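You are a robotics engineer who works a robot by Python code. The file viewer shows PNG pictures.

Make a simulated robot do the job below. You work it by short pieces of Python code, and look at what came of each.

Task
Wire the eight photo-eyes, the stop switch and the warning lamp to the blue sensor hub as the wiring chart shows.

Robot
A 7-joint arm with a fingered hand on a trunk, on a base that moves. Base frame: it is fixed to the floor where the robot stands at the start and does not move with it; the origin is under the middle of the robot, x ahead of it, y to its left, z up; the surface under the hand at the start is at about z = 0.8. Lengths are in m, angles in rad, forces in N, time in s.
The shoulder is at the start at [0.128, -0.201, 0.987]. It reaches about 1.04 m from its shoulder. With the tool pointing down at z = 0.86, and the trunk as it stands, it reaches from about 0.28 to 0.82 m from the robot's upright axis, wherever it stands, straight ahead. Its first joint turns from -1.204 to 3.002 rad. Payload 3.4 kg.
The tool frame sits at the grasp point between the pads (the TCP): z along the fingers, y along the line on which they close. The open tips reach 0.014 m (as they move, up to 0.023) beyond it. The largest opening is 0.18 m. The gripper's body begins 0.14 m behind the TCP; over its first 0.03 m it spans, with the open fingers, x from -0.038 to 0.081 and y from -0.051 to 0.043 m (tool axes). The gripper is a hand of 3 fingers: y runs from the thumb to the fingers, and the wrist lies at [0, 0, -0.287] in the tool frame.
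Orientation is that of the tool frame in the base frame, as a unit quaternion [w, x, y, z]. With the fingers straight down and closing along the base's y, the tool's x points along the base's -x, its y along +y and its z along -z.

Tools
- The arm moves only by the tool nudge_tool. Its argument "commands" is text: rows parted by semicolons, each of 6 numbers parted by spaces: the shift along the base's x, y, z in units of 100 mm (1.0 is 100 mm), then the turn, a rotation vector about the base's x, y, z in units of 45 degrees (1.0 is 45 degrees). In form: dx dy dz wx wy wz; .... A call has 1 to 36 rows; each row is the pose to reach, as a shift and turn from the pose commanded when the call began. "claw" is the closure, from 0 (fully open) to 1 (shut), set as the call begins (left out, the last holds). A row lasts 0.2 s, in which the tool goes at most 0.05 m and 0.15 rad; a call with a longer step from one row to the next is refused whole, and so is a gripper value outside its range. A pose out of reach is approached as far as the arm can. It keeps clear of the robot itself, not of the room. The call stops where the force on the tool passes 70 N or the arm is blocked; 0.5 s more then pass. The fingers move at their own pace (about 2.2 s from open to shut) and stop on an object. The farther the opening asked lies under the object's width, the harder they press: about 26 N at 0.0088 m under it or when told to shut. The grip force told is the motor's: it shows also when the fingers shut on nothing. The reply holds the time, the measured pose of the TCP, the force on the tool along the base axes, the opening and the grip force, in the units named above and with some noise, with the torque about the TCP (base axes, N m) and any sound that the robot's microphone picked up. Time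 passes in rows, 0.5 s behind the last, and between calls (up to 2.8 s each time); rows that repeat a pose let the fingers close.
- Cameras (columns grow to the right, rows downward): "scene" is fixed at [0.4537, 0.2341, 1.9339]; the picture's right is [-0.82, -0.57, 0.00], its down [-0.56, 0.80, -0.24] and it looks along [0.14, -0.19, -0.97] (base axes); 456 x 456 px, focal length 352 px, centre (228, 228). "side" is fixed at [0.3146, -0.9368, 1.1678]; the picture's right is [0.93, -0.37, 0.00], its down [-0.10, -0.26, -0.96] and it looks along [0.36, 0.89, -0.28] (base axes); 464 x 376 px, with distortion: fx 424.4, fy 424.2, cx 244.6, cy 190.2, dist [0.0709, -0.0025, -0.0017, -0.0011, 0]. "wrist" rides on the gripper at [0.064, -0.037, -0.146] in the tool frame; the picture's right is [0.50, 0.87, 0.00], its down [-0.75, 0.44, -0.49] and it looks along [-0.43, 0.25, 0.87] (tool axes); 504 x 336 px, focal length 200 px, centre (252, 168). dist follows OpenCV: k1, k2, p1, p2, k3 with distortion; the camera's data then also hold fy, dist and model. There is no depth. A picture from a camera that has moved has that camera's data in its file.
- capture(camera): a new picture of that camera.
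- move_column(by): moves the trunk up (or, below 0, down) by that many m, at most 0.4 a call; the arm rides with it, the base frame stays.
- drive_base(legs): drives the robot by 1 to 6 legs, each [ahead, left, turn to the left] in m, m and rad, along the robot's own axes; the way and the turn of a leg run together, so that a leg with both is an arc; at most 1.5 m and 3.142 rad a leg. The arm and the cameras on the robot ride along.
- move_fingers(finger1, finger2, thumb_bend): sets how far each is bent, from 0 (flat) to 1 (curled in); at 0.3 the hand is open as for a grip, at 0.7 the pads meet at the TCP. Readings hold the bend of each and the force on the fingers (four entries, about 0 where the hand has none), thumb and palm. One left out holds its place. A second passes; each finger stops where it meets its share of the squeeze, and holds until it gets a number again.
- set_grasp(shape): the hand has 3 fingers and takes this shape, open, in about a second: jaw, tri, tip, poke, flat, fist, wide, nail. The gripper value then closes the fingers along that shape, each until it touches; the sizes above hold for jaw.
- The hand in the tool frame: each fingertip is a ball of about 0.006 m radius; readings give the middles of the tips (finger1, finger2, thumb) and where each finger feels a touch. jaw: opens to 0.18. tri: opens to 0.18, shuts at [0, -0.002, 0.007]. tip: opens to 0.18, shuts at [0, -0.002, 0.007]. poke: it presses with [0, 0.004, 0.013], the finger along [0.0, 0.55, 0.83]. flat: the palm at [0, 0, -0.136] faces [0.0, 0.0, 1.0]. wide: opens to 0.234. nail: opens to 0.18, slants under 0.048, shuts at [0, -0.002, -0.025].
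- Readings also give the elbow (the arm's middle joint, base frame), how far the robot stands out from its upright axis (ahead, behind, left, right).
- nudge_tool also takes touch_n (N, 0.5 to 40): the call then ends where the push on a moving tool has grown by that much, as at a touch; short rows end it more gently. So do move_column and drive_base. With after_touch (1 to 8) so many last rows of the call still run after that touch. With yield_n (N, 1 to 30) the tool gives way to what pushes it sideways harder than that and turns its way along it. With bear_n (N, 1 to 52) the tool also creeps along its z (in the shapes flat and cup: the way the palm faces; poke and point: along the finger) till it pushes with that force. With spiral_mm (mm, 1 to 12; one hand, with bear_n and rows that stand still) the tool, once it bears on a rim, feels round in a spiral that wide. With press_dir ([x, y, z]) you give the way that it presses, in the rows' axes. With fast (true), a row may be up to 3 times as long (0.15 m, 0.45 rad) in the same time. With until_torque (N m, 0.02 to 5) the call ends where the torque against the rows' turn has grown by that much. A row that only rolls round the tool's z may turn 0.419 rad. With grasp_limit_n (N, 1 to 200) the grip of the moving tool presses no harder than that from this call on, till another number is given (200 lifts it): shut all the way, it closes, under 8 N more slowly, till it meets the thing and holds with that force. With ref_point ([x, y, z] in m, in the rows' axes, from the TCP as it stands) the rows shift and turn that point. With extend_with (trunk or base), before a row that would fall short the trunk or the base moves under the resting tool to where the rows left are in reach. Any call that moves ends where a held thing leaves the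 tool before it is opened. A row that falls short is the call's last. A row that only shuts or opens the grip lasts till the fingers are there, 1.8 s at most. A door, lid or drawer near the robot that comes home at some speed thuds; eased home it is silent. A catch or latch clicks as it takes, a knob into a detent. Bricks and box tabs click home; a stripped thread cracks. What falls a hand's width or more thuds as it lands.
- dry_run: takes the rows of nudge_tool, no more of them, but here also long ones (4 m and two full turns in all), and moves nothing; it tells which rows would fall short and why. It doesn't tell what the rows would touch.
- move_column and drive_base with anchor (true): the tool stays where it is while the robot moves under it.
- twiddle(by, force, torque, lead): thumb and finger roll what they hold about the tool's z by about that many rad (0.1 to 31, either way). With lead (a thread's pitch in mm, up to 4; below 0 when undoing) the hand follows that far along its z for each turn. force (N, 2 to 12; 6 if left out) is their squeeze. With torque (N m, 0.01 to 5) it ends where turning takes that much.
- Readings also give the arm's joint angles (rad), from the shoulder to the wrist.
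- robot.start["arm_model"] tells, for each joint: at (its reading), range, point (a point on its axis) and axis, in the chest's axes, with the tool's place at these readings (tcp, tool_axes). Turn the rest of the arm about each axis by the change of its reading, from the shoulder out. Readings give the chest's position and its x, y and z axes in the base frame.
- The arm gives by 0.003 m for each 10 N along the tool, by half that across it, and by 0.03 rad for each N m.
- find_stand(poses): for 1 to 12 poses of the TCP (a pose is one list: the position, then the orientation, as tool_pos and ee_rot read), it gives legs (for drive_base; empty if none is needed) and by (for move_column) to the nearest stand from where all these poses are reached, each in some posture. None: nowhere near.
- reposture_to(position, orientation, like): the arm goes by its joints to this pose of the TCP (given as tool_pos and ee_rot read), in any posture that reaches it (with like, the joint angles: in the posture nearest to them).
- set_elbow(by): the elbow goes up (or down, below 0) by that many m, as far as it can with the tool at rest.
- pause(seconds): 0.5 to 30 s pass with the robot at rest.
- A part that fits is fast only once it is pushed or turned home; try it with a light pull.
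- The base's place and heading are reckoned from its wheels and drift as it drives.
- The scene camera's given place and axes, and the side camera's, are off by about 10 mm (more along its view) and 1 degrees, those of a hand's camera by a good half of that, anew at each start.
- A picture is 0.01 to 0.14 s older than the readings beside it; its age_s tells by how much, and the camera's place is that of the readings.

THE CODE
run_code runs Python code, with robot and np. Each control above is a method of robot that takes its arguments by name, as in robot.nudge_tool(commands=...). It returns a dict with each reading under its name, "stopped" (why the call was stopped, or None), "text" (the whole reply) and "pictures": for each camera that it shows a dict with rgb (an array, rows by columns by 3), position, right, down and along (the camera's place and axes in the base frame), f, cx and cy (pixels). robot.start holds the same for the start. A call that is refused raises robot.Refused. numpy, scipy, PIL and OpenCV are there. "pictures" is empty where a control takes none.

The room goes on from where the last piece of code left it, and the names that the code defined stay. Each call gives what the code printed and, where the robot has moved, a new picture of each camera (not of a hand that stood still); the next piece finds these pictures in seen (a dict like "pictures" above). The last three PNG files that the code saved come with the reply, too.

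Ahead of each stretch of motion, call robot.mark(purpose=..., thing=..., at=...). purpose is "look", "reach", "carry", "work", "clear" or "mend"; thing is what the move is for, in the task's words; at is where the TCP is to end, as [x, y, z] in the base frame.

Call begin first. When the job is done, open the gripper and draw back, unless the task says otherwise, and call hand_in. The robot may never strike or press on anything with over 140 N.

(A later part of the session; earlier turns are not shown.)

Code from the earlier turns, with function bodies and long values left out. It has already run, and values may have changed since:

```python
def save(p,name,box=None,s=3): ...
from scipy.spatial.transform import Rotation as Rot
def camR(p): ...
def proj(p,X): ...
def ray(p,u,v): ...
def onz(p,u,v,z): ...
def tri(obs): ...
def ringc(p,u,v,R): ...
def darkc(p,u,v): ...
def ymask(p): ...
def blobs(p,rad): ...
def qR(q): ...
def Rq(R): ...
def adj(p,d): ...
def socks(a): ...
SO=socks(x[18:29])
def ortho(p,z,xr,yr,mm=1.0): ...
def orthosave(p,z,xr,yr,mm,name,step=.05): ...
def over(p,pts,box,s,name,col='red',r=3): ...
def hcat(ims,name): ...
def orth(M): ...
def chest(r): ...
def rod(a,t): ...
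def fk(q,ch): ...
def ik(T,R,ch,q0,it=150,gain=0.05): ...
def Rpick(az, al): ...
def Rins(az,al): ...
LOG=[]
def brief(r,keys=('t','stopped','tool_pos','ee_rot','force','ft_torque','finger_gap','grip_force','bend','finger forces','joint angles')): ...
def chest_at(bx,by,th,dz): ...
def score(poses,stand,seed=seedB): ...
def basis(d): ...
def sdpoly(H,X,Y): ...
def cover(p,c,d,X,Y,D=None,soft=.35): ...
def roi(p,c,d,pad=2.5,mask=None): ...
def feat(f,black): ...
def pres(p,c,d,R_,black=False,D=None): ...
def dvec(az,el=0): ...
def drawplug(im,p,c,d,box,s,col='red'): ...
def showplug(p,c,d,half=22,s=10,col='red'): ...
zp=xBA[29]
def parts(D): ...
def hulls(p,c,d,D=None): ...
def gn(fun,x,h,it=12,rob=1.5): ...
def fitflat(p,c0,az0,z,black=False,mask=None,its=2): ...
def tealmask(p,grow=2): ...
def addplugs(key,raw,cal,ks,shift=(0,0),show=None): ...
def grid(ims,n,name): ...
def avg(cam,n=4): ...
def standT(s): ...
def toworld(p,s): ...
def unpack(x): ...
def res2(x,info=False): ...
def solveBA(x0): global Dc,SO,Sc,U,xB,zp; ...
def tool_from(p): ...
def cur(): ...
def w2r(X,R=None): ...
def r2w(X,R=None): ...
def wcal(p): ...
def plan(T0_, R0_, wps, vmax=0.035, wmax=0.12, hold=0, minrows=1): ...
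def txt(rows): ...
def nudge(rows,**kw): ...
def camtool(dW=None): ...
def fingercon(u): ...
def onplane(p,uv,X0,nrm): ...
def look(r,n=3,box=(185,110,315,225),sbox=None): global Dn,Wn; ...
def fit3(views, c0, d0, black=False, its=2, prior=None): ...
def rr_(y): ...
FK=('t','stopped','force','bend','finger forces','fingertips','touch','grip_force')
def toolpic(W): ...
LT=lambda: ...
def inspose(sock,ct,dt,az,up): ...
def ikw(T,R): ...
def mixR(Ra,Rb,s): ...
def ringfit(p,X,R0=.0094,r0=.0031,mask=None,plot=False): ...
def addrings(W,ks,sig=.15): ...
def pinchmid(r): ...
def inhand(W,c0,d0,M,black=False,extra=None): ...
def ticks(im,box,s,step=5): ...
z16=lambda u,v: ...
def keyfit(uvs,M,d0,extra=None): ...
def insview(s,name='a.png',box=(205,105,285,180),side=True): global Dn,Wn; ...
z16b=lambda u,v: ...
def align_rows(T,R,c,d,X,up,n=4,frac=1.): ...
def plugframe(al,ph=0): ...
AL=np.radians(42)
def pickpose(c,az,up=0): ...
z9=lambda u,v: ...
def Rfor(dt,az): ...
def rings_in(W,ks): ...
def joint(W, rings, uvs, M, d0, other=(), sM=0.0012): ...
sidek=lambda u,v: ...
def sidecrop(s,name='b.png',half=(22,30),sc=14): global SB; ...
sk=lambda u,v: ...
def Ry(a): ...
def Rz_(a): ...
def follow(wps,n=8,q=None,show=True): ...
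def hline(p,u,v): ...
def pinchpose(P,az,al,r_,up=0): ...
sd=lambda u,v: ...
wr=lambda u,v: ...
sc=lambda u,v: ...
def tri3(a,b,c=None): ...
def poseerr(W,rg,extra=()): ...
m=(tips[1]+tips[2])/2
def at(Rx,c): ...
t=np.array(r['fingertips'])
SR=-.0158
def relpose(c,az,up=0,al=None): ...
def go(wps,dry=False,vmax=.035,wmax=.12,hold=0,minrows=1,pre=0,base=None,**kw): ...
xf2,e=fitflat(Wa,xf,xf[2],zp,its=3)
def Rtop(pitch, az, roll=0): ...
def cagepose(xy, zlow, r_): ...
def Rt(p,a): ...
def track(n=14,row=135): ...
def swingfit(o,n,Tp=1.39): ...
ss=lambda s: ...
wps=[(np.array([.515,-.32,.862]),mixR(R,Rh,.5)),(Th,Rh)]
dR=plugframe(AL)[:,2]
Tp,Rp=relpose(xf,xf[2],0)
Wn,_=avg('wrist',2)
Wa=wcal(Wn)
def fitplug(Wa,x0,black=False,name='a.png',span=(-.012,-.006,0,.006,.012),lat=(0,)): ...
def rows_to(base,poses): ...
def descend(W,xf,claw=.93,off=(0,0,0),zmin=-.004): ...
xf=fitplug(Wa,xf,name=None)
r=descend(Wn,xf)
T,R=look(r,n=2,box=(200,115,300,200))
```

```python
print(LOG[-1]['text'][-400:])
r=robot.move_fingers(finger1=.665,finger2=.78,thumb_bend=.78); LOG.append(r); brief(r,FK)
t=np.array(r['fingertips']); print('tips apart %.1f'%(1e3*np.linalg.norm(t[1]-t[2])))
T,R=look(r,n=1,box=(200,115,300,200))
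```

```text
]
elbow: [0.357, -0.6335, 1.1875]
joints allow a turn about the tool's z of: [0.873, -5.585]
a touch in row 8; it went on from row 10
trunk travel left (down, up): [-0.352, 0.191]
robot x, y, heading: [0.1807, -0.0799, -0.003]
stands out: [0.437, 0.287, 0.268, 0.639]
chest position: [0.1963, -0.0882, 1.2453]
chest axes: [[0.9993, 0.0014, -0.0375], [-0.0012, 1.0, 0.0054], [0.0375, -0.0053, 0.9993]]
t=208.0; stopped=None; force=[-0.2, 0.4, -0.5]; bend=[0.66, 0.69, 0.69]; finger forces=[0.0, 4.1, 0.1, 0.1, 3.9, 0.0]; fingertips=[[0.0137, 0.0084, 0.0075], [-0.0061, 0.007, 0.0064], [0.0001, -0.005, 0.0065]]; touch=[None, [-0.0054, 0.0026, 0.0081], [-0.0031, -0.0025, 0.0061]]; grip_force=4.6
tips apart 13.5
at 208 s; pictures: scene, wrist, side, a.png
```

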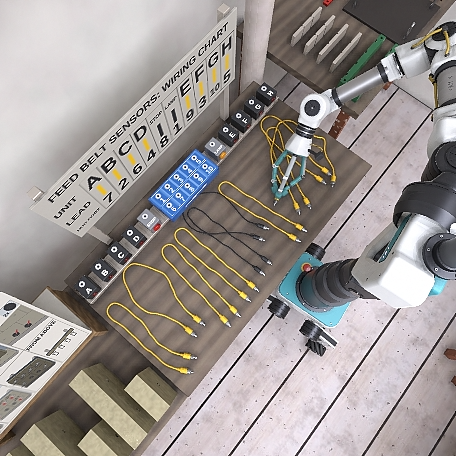

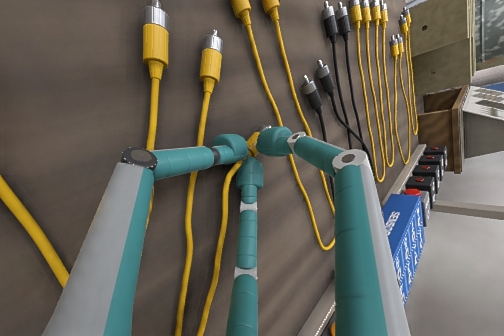

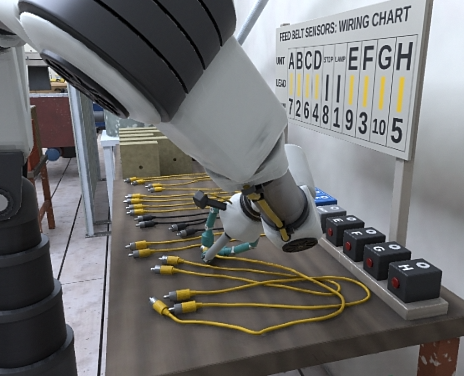

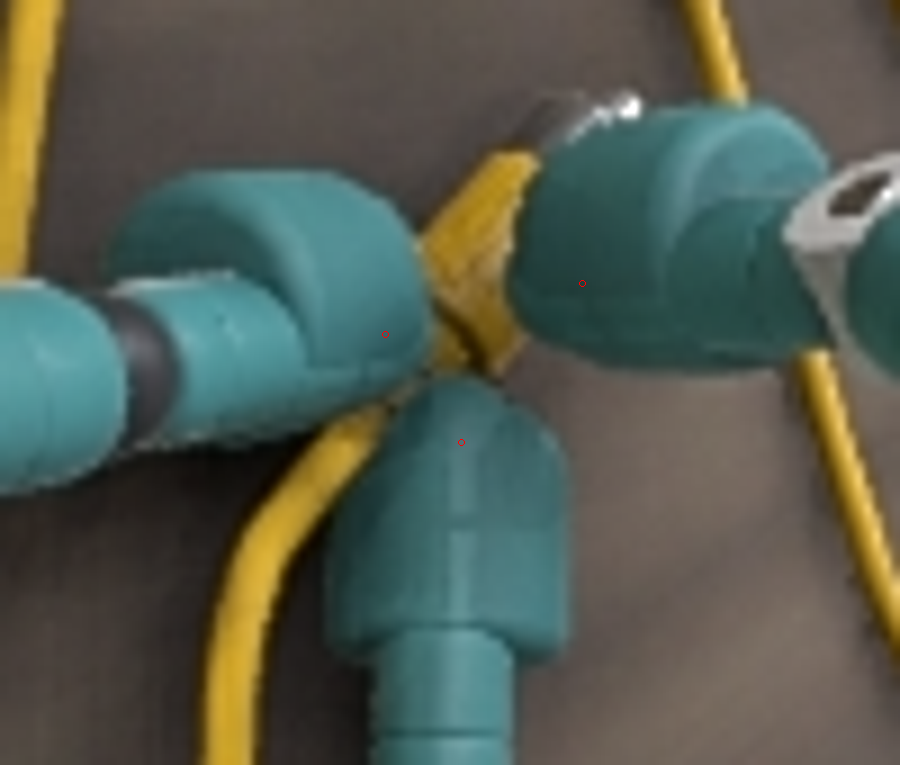

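```python
T,R=r2w(*cur())
cR=np.array([-.0035,.0005,.0072])-SR*dR
T5,R5=inspose(SO['5'],cR,dR,.25,.015)
wps=[(T+[0,0,.012],R),(T+[.012,.003,.05],mixR(R,R5,.1)),(np.array([.62,-.19,.92]),mixR(R,R5,.6)),(np.array([.69,-.165,.94]),R5)]
follow(wps+[(T5,R5)],n=4)
robot.mark(purpose='carry',thing='plug of the yellow lead to hub port 5',at=T5.tolist())
r=go(wps,vmax=.03); brief(r,FK)
t=np.array(r['fingertips']); print('tips apart %.1f'%(1e3*np.linalg.norm(t[1]-t[2])))
T,R=look(r,n=2,box=(200,105,310,200),sbox=(240,150,340,250))
```

```text
[ 0.533 -0.201  0.829] [ 1.15  1.25 -1.79  1.89 -0.91  0.8   2.5 ] e 0.000 worst 0.50 elbow [ 0.34 -0.64  1.17]
[ 0.545 -0.198  0.867] [ 1.26  1.25 -1.74  1.97 -1.1   0.89  2.61] e 0.000 worst 0.39 elbow [ 0.35 -0.64  1.19]
[ 0.62 -0.19  0.92] [ 1.51  1.04 -1.6   2.18 -1.79  1.17  2.61] e 0.000 worst 0.34 elbow [ 0.43 -0.6   1.22]
[ 0.69  -0.165  0.94 ] [ 1.45  0.91 -1.56  2.34 -2.41  1.31  2.33] e 0.000 worst 0.18 elbow [ 0.47 -0.57  1.2 ]
[ 0.82  -0.123  0.931] [ 1.46  0.7  -1.55  1.9  -2.34  1.15  2.15] e 0.000 worst 0.28 elbow [ 0.52 -0.51  1.2 ]
rows 21 miss mm [-4.3 -3.3 -0.7] deg [ 1.3  1.3 -1.2]
t=212.8; stopped=stopped in row 21: the held thing left the tool; the commanded pose is now the measured one; force=[-0.2, -0.3, 0.6]; bend=[0.66, 0.7, 0.74]; finger forces=[0.1, 0.0, 0.1, 0.0, 0.0, 0.0]; fingertips=[[0.0137, 0.0084, 0.0075], [-0.0047, 0.0038, 0.0046], [0.0002, -0.0046, 0.0048]]; touch=None; grip_force=0.1
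tips apart 9.7
at 213 s; pictures: scene, wrist, side, a.png, b.png
```

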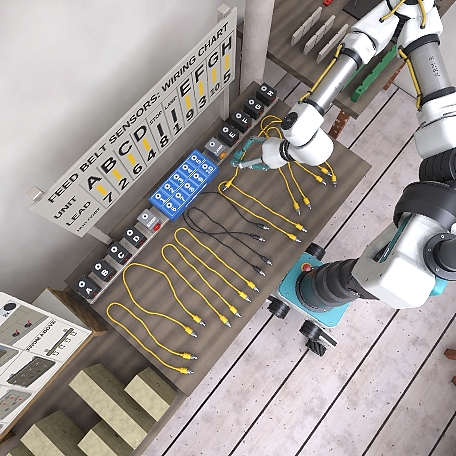

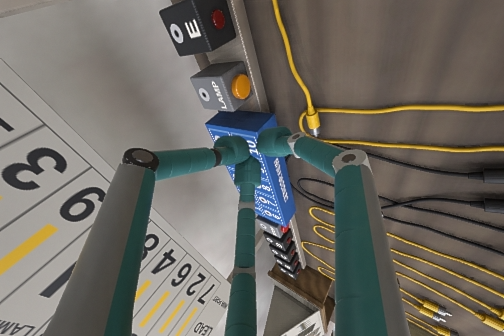

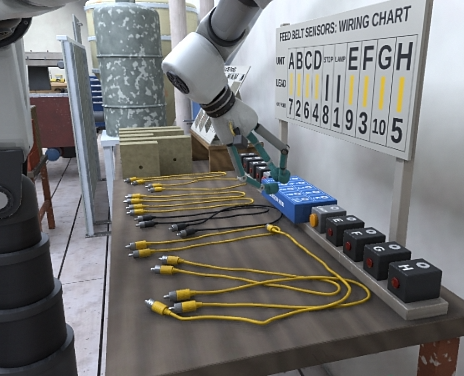

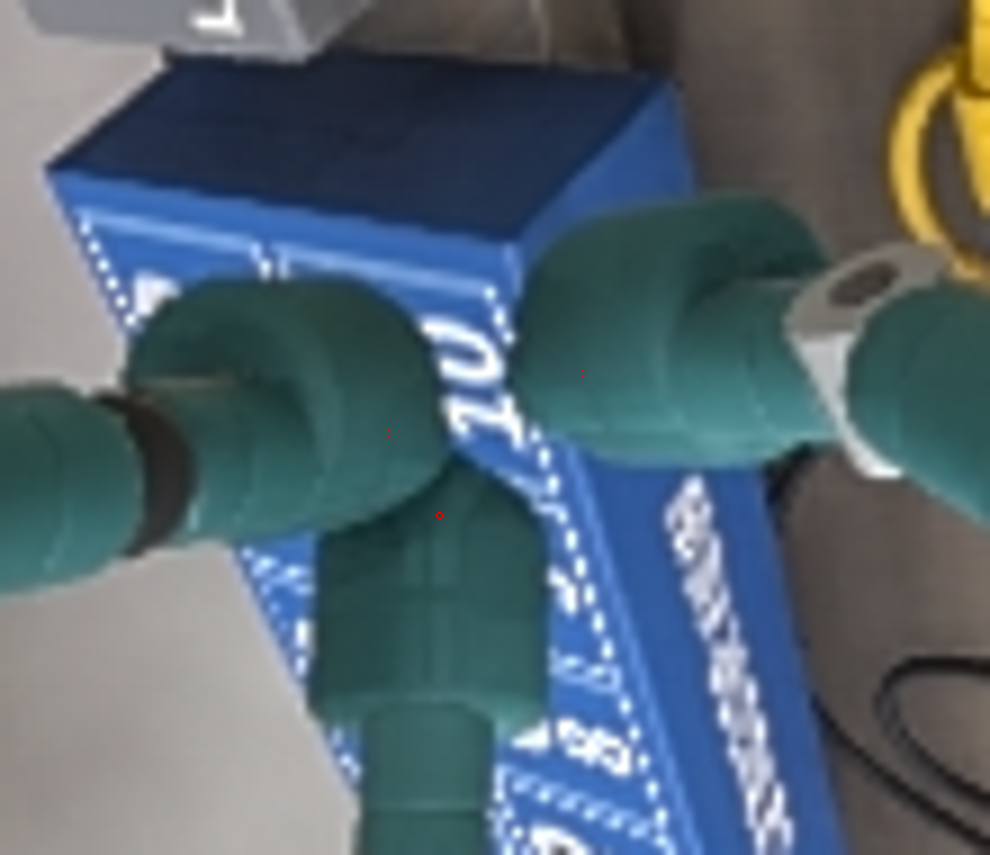

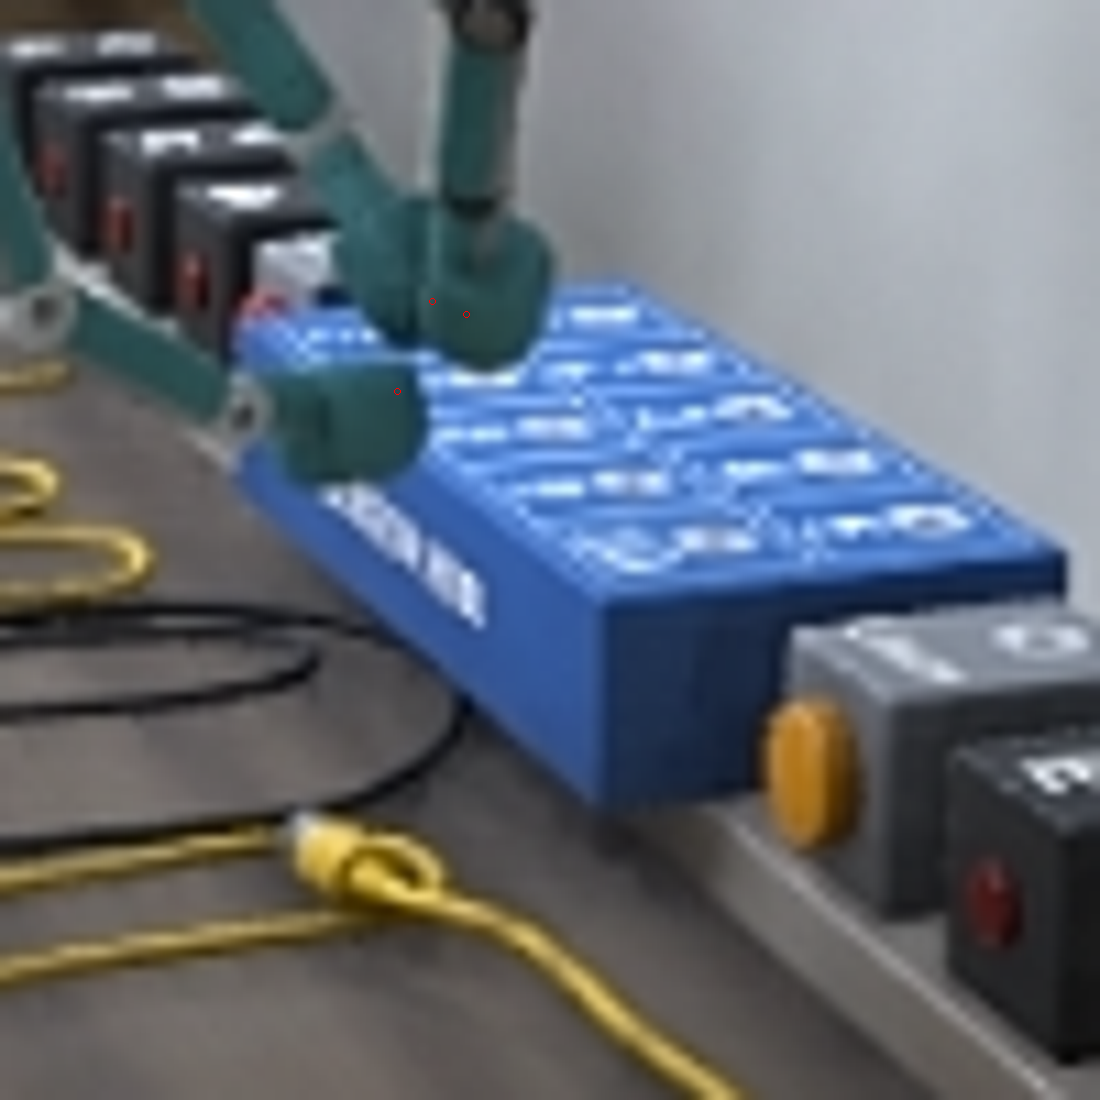

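```python
print(r['text'][-300:])
Wn,_=avg('wrist',3); Wa=wcal(Wn); Dn,_=avg('side',3); Da=adj(Dn,U['D']); Sn,_=avg('scene',3); Sa=adj(Sn,U['S'])
over(Wa,[],(270,70,370,170),10,'a.png'); over(Da,[],(255,210,315,250),18,'b.png'); orthosave(Sa,0.803,(0.31,0.88),(-0.55,0.0),0.5,'c.png')
```

```text
heading: [0.1807, -0.0799, -0.003]
stands out: [0.518, 0.286, 0.268, 0.543]
chest position: [0.1949, -0.085, 1.2496]
chest axes: [[0.9994, 0.0014, -0.0359], [-0.0013, 1.0, 0.0042], [0.0359, -0.0042, 0.9993]]
stopped in row 21: the held thing left the tool; the commanded pose is now the measured one
at 213 s; pictures: a.png, b.png, c.png
```

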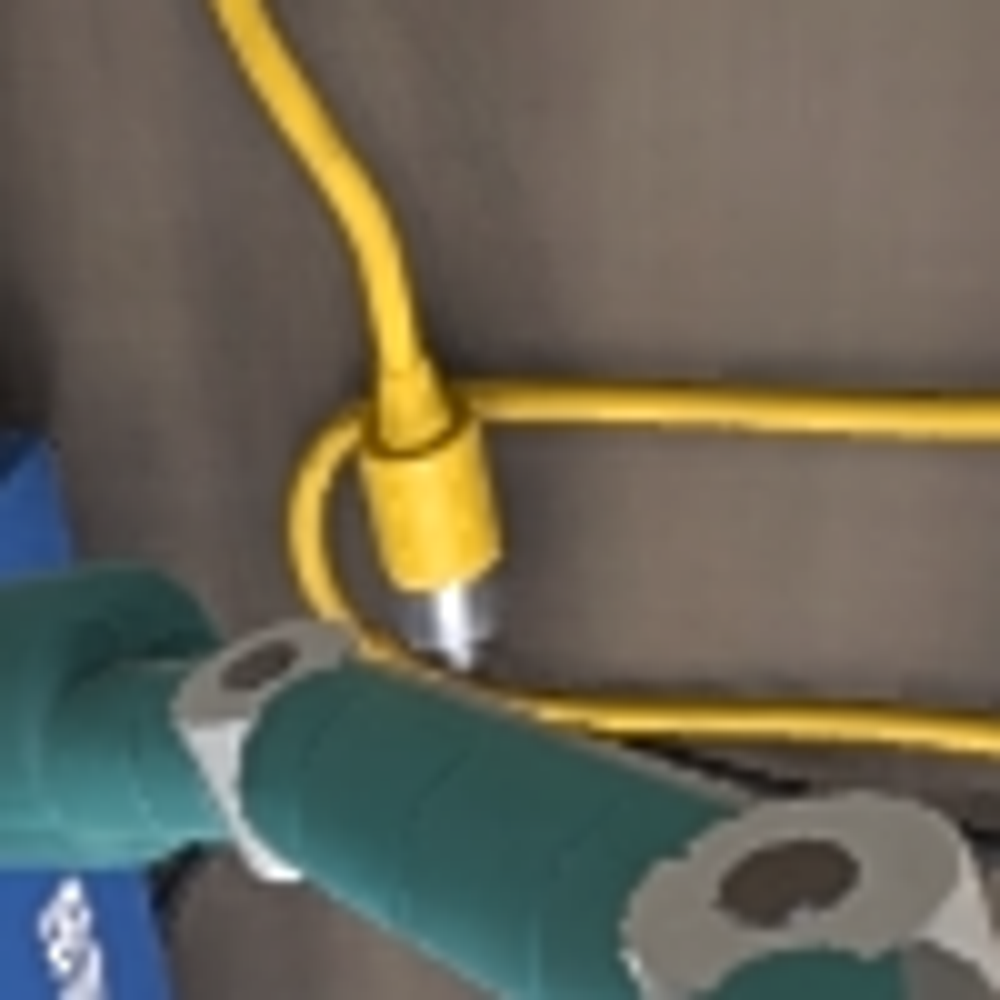

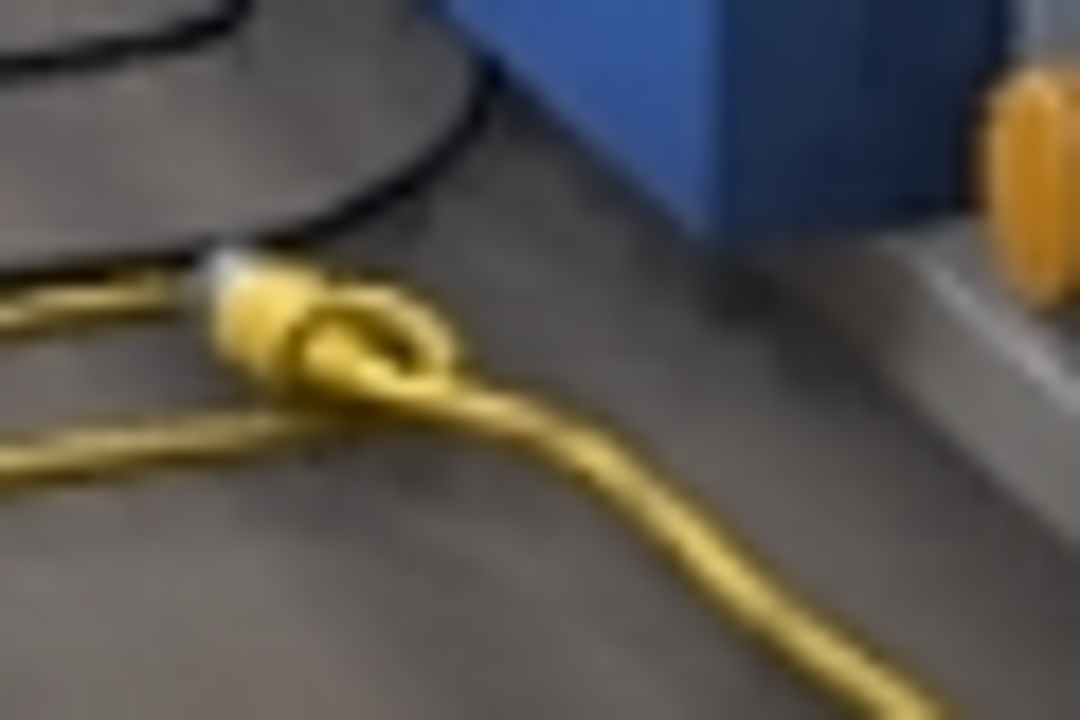

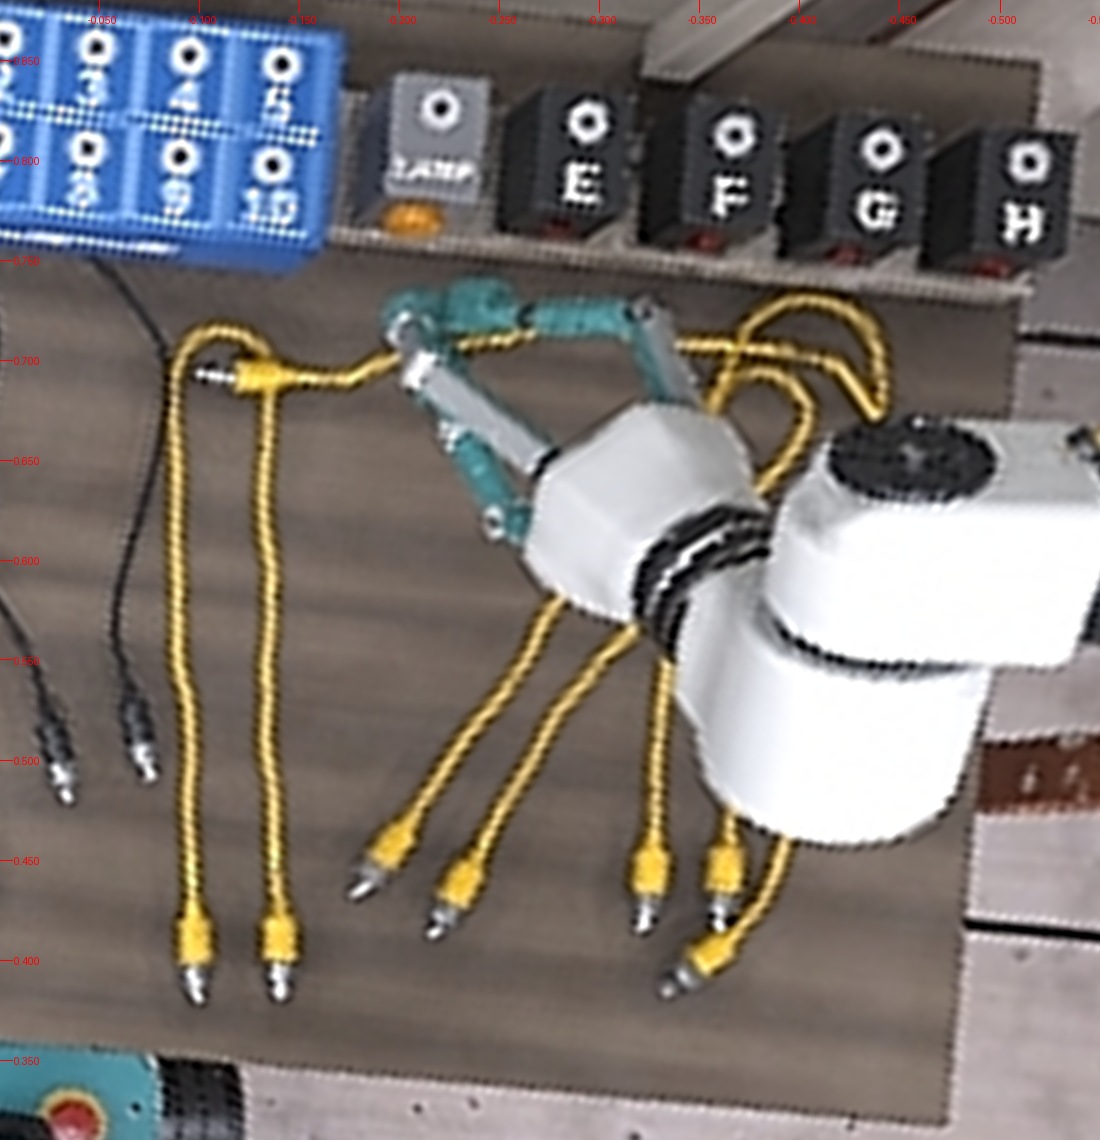

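```python
rg=rings_in(Wn,['E','LAMP']); dl=poseerr(Wn,rg); Wb=dict(Wa); Wb['position']=Wa['position']+dl
def fit3(pics,c0,az0,el0,black=False,its=3,masks=None,prior=None):
    y=np.r_[c0,az0,el0]
    for it in range(its):
        Rs=[roi(p,y[:3],dvec(y[3],y[4]),mask=None if masks is None else masks[i]) for i,p in enumerate(pics)]
        def fun(y):
            o=[pres(p,y[:3],dvec(y[3],y[4]),R_,black) for p,R_ in zip(pics,Rs)]
            if prior: o.append(np.atleast_1d(prior(y)))
            return np.concatenate(o)
        y,r_=gn(fun,y,[5e-5]*3+[3e-3]*2)
    return y,np.sqrt(np.mean(r_**2))
Kr=tri([(Wb,(311.8,112.5)),(Da,(273.3,229.2))]); Ke=tri([(Wb,(310.3,106.8)),(Da,(275.3,230.5))]); print(Kr,Ke)
y,e=fit3([Wb,Da,Sa],Kr+dvec(-1.6,.15)*.01,-1.6,.15,masks=[tealmask(Wb),None,None]); print(y,e)
c1=y[:3]; d1=dvec(y[3],y[4])
hcat([showplug(Wb,c1,d1,25,12),showplug(Da,c1,d1,15,20),showplug(Sa,c1,d1,15,20)],'a.png')
```

```text
ring E [ 2.1 -0.7  0. ] 1.17
ring LAMP [ 2.  -0.7  0. ] 0.66
pose err mm [-1.6  0.7 -0.3] res [ 0.1 -0.2  0.   0.2 -0.6  0.3 -0.2]
[ 0.6892 -0.137   0.8153] [ 0.6903 -0.1445  0.8148]
[ 0.6913 -0.1254  0.8111 -1.5533  0.0298] 1.5910995279866988
at 213 s; pictures: a.png
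```

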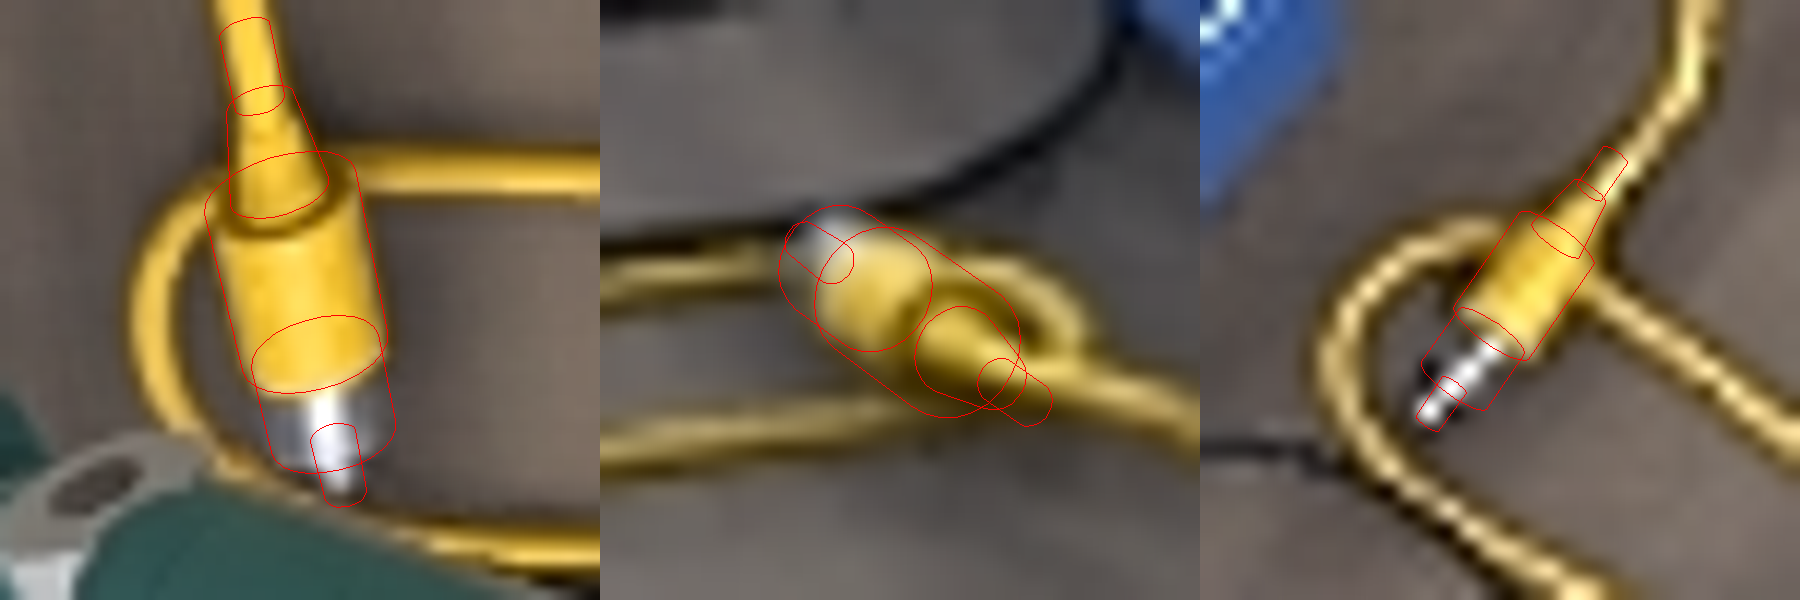

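```python
c1=np.array([.691,-.1255,.812]); d1=dvec(-1.555,.12)
RB=.0152
Tg,Rg=pinchpose(c1+d1*.001,-1.66,np.radians(48),RB)
T,R=r2w(*cur())
wps=[(np.array([.68,-.15,.90]),mixR(R,Rg,.55)),(Tg+[0,0,.026],Rg)]
follow(wps+[(Tg,Rg)],n=5)
d=go(wps,dry=True)
if 'every row' in d['text']:
    robot.mark(purpose='mend',thing='dropped plug of the yellow lead for hub port 5',at=Tg.tolist())
    r=go(wps,claw=.86); brief(r,FK)
    Wn,_=avg('wrist',2); Wa=wcal(Wn)
    rg=rings_in(Wn,['10','9','8','5','LAMP']); dl=poseerr(Wn,rg) if rg else np.zeros(3); Wb=dict(Wa); Wb['position']=Wa['position']+dl
    y,e=fit3([Wb],c1,-1.555,.12,masks=[tealmask(Wb)],prior=lambda y:[(y[2]-.812)/.0001]); print(y,e)
    showplug(Wb,y[:3],dvec(y[3],y[4]),40,10).save('a.png')
```

```text
[ 0.68 -0.15  0.9 ] [ 1.15  0.89 -1.23  1.94 -1.83  1.25  2.85] e 0.000 worst 0.16 elbow [ 0.45 -0.56  1.14]
[ 0.691 -0.124  0.848] [ 0.7   0.82 -0.87  1.66 -1.54  1.12  3.  ] e 0.056 worst -0.06 elbow [ 0.4  -0.55  1.04]
[ 0.691 -0.124  0.822] [ 1.56  0.86 -2.23  1.69 -0.69  0.46  2.75] e 0.000 worst -0.05 elbow [ 0.48 -0.56  1.22]
20 every row is in reach
rows 20 miss mm [ 0.7 -0.3 -1.3] deg [0.2 0.1 0.2]
t=217.4; stopped=None; force=[-0.6, 0.1, 1.0]; bend=[0.65, 0.64, 0.64]; finger forces=[0.0, 0.1, 0.0, 0.0, 0.0, 0.0]; fingertips=[[0.0157, 0.0086, 0.0071], [-0.0156, 0.0096, 0.0071], [0.0002, -0.0197, 0.0069]]; touch=None; grip_force=0.0
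ring 10 [ 1.  -0.9  0. ] 1.1
ring 9 [ 1.1 -0.8  0. ] 1.11
ring 5 [ 1.  -0.8  0. ] 1.14
ring LAMP [ 0.6 -0.6  0. ] 0.69
pose err mm [-1.4  0.6  0.3] res [ 0.2 -0.5 -0.5  0.1 -0.3 -0.2  0.5  0.5 -0.5  0.2  0.2]
[ 0.6909 -0.1263  0.8125 -1.6118  0.0967] 1.451318289592558
at 217 s; pictures: scene, wrist, side, a.png
```

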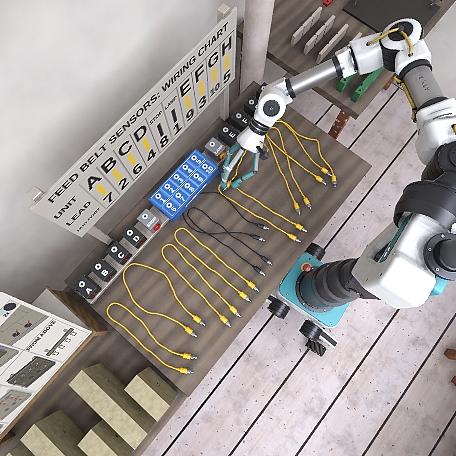

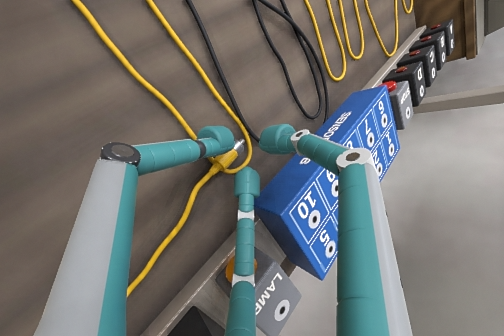

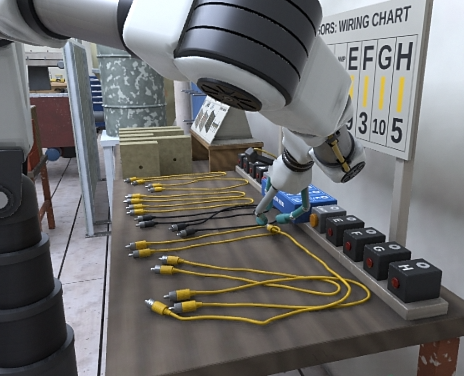

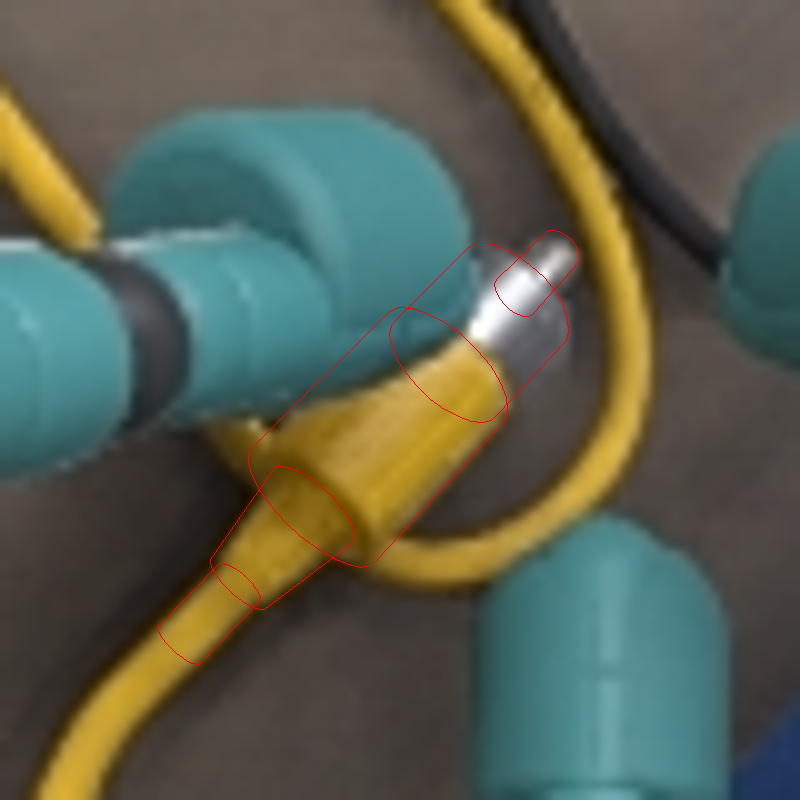

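```python
c1=np.array([.6909,-.1261,.812]); d1=dvec(-1.59,.11)
Tg,Rg=pinchpose(c1+d1*.001,-1.64,np.radians(48),RB); Tg=Tg-dl+[0,0,-.0003]
T,R=r2w(*tool_from(Wn)); h=T[2]-Tg[2]
P=[(np.r_[T[:2]+(Tg[:2]-T[:2])*min(1,(i+1)/2),Tg[2]+u],mixR(R,Rg,min(1,(i+1)/2))) for i,u in enumerate(list(np.linspace(h,.002,6)[1:])+[0,0])]
r=nudge(rows_to((T,R),P),claw=.888,touch_n=2.5,grasp_limit_n=16); brief(r,FK)
Wn,_=avg('wrist',2); Wa=wcal(Wn)
rg=rings_in(Wn,['10','9','8','5','LAMP']); dl=poseerr(Wn,rg); Wb=dict(Wa); Wb['position']=Wa['position']+dl
T,R=r2w(*tool_from(Wn)); t=np.array(r['fingertips']); m=T+dl+R@(t[1]+t[2])/2-c1
print('mid s %.1f'%(m@d1*1e3),'perp',np.round((m-d1*(m@d1))*1e3,1))
showplug(Wb,c1,d1,40,10).save('a.png')
```

```text
t=219.0; stopped=None; force=[0.7, -0.1, 0.0]; bend=[0.66, 0.66, 0.65]; finger forces=[0.0, 0.1, 0.1, 0.1, 0.0, 0.0]; fingertips=[[0.0143, 0.0084, 0.007], [-0.0145, 0.0084, 0.0076], [0.0, -0.0174, 0.0071]]; touch=None; grip_force=0.0
ring 8 [-0.4 -0.1  0. ] 1.25
ring LAMP [-0.9  0.4  0. ] 0.69
pose err mm [ 0.  -0.4  0.4] res [-0.5 -0.2  0.3  0.2  0.  -0.2  0.2]
mid s 1.2 perp [-0.5  0.1  0.8]
at 219 s; pictures: scene, wrist, side, a.png
```

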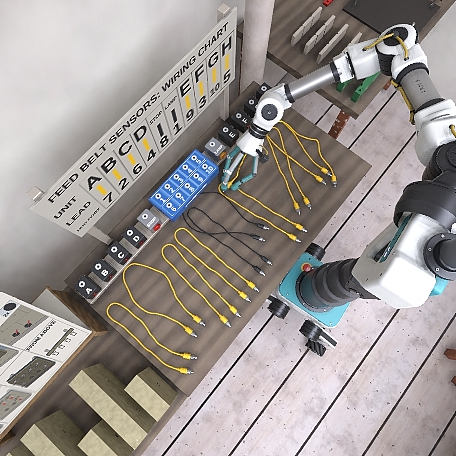

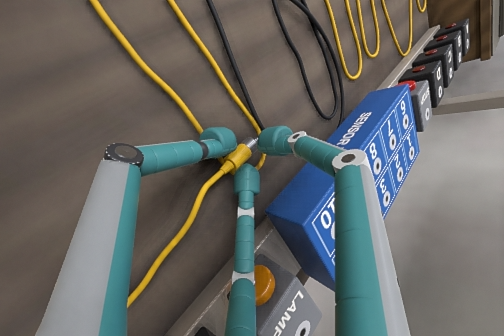

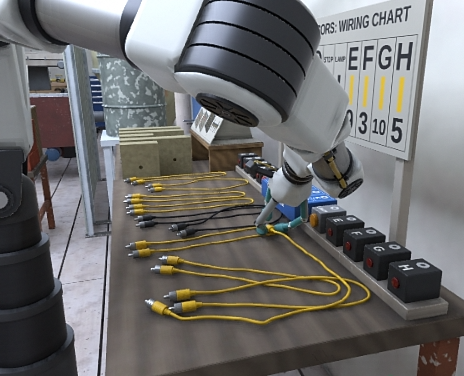

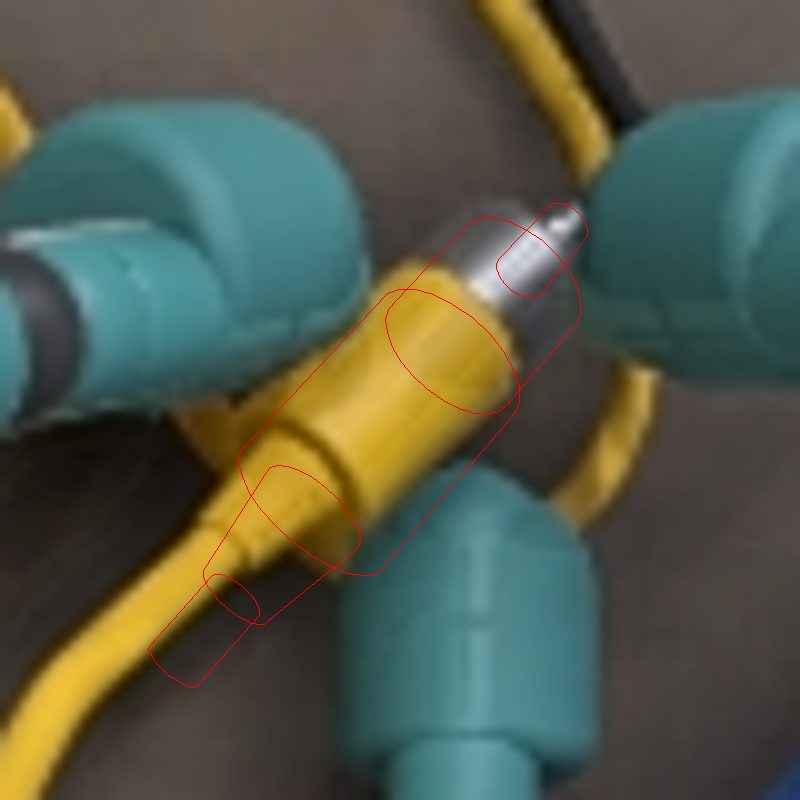

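```python
Dn,_=avg('side',3); Da=adj(Dn,U['D']); Sn,_=avg('scene',3); Sa=adj(Sn,U['S'])
for zz in(.8085,.812,.815):
    y,e=fit3([Wb],np.r_[c1[:2],zz],-1.65,.11,masks=[tealmask(Wb)],prior=lambda y:[(y[2]-zz)/.00002]); print(y,e)
y,e=fit3([Wb,Da,Sa],c1,-1.65,.11,masks=[tealmask(Wb),tealmask(Da,1),tealmask(Sa,1)]); print(y,e)
hcat([showplug(Wb,y[:3],dvec(y[3],y[4]),25,12),showplug(Da,y[:3],dvec(y[3],y[4]),18,17),showplug(Sa,y[:3],dvec(y[3],y[4]),15,20)],'a.png')
print(T+dl+R@t[1],T+dl+R@t[2])
```

```text
[ 0.6896 -0.1231  0.8085 -1.6168  0.0379] 1.3680485521216768
[ 0.6881 -0.125   0.812  -1.627   0.0549] 1.3251740838951496
[ 0.6868 -0.1267  0.815  -1.6364  0.0807] 1.2747763477167047
[ 0.6876 -0.1256  0.8131 -1.5891 -0.0317] 1.5646554716513053
[ 0.7052 -0.1255  0.8125] [ 0.6756 -0.124   0.8127]
at 220 s; pictures: a.png
```

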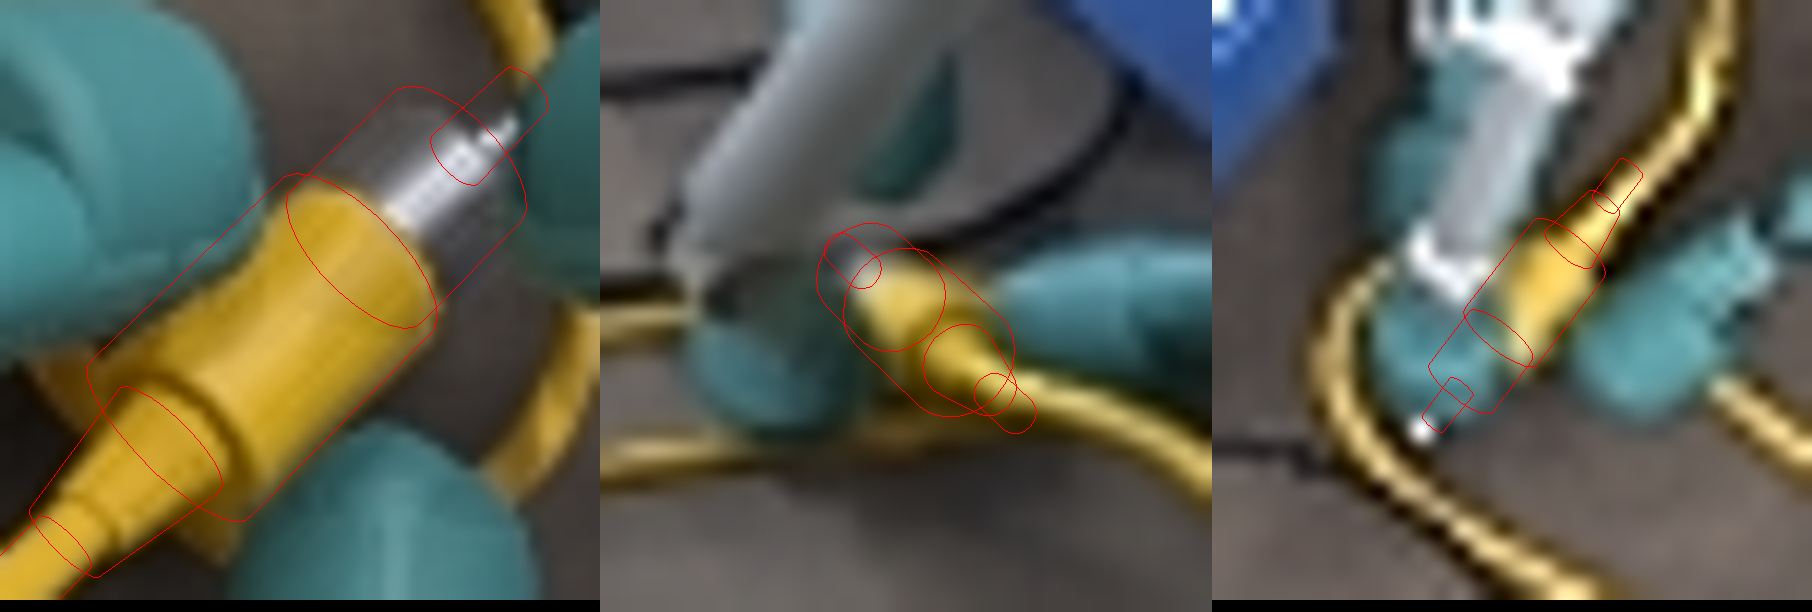

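```python
r=robot.move_fingers(finger2=.81,thumb_bend=.81); LOG.append(r); brief(r,FK)
def apart(r):
    t=np.array(r['fingertips']); o='tips apart %.1f'%(1e3*np.linalg.norm(t[1]-t[2]))
    if r.get('touch') and r['touch'][1] is not None and r['touch'][2] is not None:
        u=np.array([r['touch'][1],r['touch'][2]]); n=plugframe(AL)[:,1]; v=u-t[1:]
        o+=' touches apart %.1f psi %s'%(1e3*np.linalg.norm(u[0]-u[1]),np.round(np.degrees(np.arcsin(v@n/np.linalg.norm(v,axis=1)))))
    print(o)
apart(r)
F0,_=avg('wrist',1)
robot.mark(purpose='carry',thing='plug of the yellow lead to hub port 5',at=T5.tolist())
r=nudge([[0,0,.004,0,0,0],[0,0,.012,0,0,0],[0,0,.02,0,0,0]]); brief(r,FK); apart(r)
F1,_=avg('wrist',3)
r=robot.pause(seconds=6); LOG.append(r); brief(r,FK); apart(r)
F2,_=avg('wrist',3)
hcat([over(F,[],(210,115,280,190),8,None) for F in(F0,F1,F2)],'a.png')
```

```text
t=220.5; stopped=None; force=[0.8, -0.4, 0.2]; bend=[0.66, 0.66, 0.68]; finger forces=[0.0, 8.2, 0.1, 0.0, 8.0, 0.0]; fingertips=[[0.0143, 0.0084, 0.007], [-0.0095, 0.013, 0.0078], [-0.0006, -0.0071, 0.004]]; touch=[None, [-0.0093, 0.0086, 0.0077], [-0.0017, -0.0037, 0.0061]]; grip_force=7.9
tips apart 22.3 touches apart 14.5 psi [19. 12.]
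t=221.6; stopped=None; force=[-0.3, 0.2, 0.7]; bend=[0.65, 0.66, 0.68]; finger forces=[0.1, 8.1, 0.0, 0.1, 7.9, 0.0]; fingertips=[[0.0143, 0.0084, 0.007], [-0.0087, 0.0118, 0.0081], [-0.0002, -0.0069, 0.0051]]; touch=[None, [-0.0096, 0.0086, 0.0077], [-0.0018, -0.004, 0.0058]]; grip_force=8.1
tips apart 20.8 touches apart 14.9 psi [27.  7.]
t=227.6; stopped=None; force=[-0.9, -0.9, -1.4]; bend=[0.65, 0.66, 0.68]; finger forces=[0.0, 8.0, 0.1, 0.0, 7.9, 0.0]; fingertips=[[0.0143, 0.0084, 0.007], [-0.0087, 0.0118, 0.0081], [-0.0002, -0.0069, 0.0051]]; touch=[None, [-0.0094, 0.0093, 0.0073], [-0.0015, -0.0038, 0.0058]]; grip_force=7.9
tips apart 20.8 touches apart 15.4 psi [18.  3.]
at 228 s; pictures: scene, wrist, side, a.png
```

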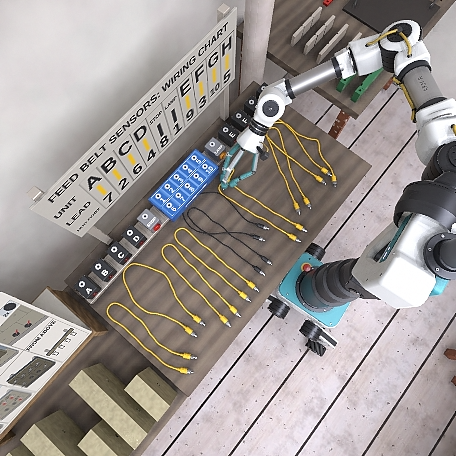

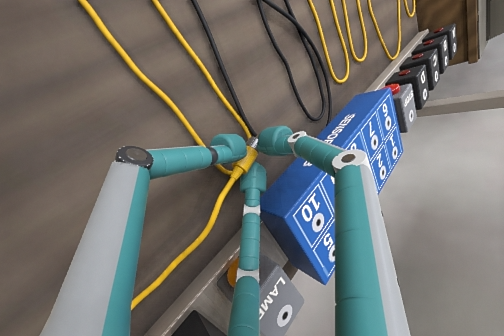

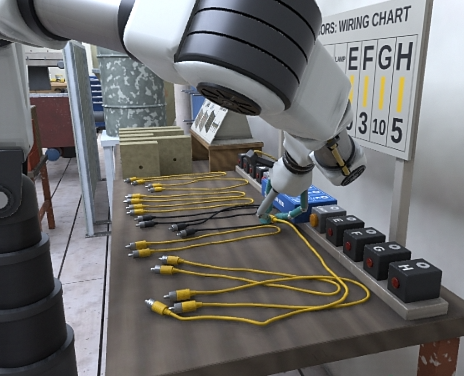

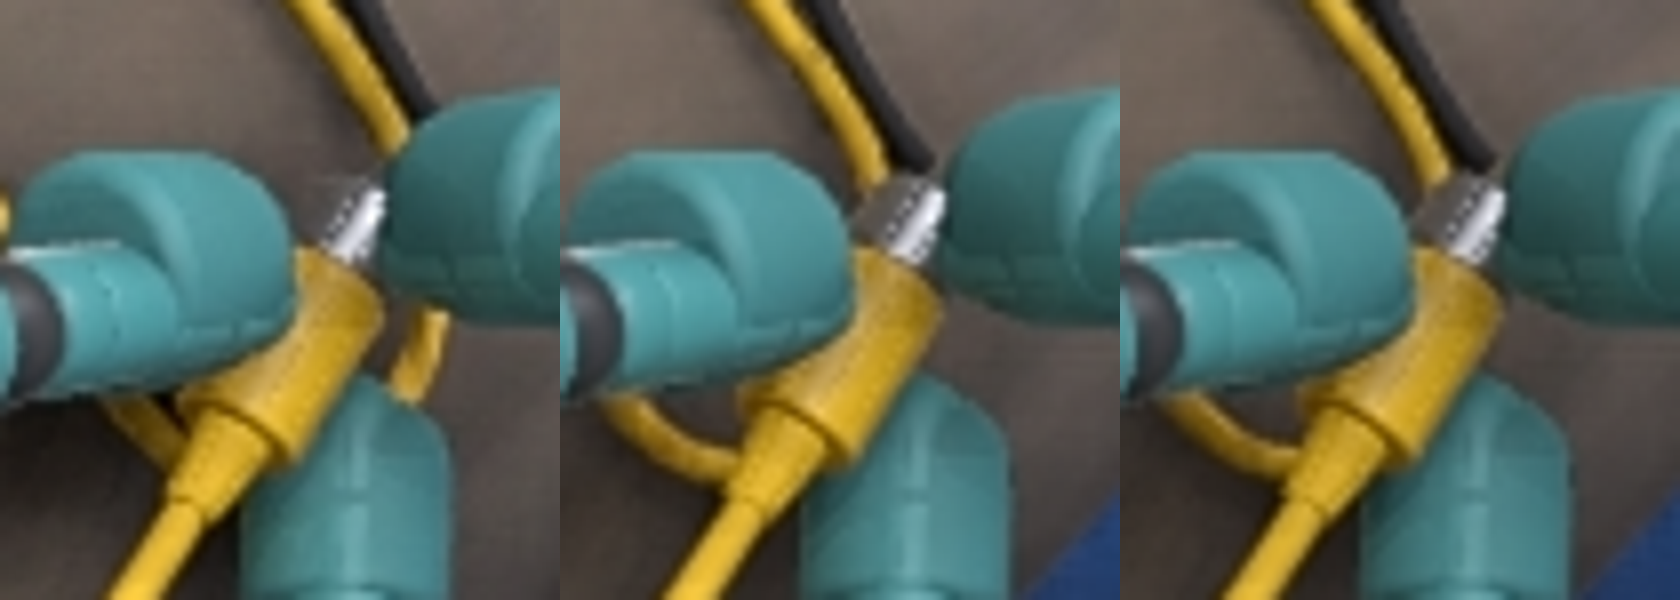

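```python
Wn=F2; Wa=wcal(Wn); Dn,_=avg('side',3); Da=adj(Dn,U['D']); Sn,_=avg('scene',3); Sa=adj(Sn,U['S'])
rg=rings_in(Wn,['10','9','8','5','LAMP']); dl=poseerr(Wn,rg); Wb=dict(Wa); Wb['position']=Wa['position']+dl
T,R=r2w(*tool_from(Wn)); M=np.mean([pinchmid(q) for q in LOG[-3:]],0); print(M)
Mw=T+dl+R@M
def pri(y):
    d=dvec(y[3],y[4]); v=Mw-y[:3]; return (v-d*(v@d))/.0002
y,e=fit3([Wb],Mw,-1.5,.15,masks=[tealmask(Wb)],prior=pri); print(y,e)
cw=y[:3]; dw=dvec(y[3],y[4]); ct=R.T@(cw-T-dl); dt=R.T@dw; print(ct,dt,'s of pinch',(M-ct)@dt,'alpha',np.degrees(np.arccos(dt[2])))
hcat([showplug(Wb,cw,dw,30,11),showplug(Da,cw,dw,18,17),showplug(Sa,cw,dw,15,20)],'a.png')
```

```text
ring 10 [ 0.9 -0.3  0. ] 1.1
ring LAMP [ 0.5 -0.1  0. ] 0.73
pose err mm [-1.4  0.1  0.4] res [-0.4 -0.3  0.3  0.2 -0.6  0.   0.2]
[-0.0055  0.0025  0.0067]
[ 0.6929 -0.1223  0.8348 -1.3844  0.0338] 1.5405030314058799
[-0.0053 -0.0001  0.0069] [0.7266 0.126  0.6754] s of pinch 1.6176782799313203e-05 alpha 47.51443087873134
at 228 s; pictures: a.png
```

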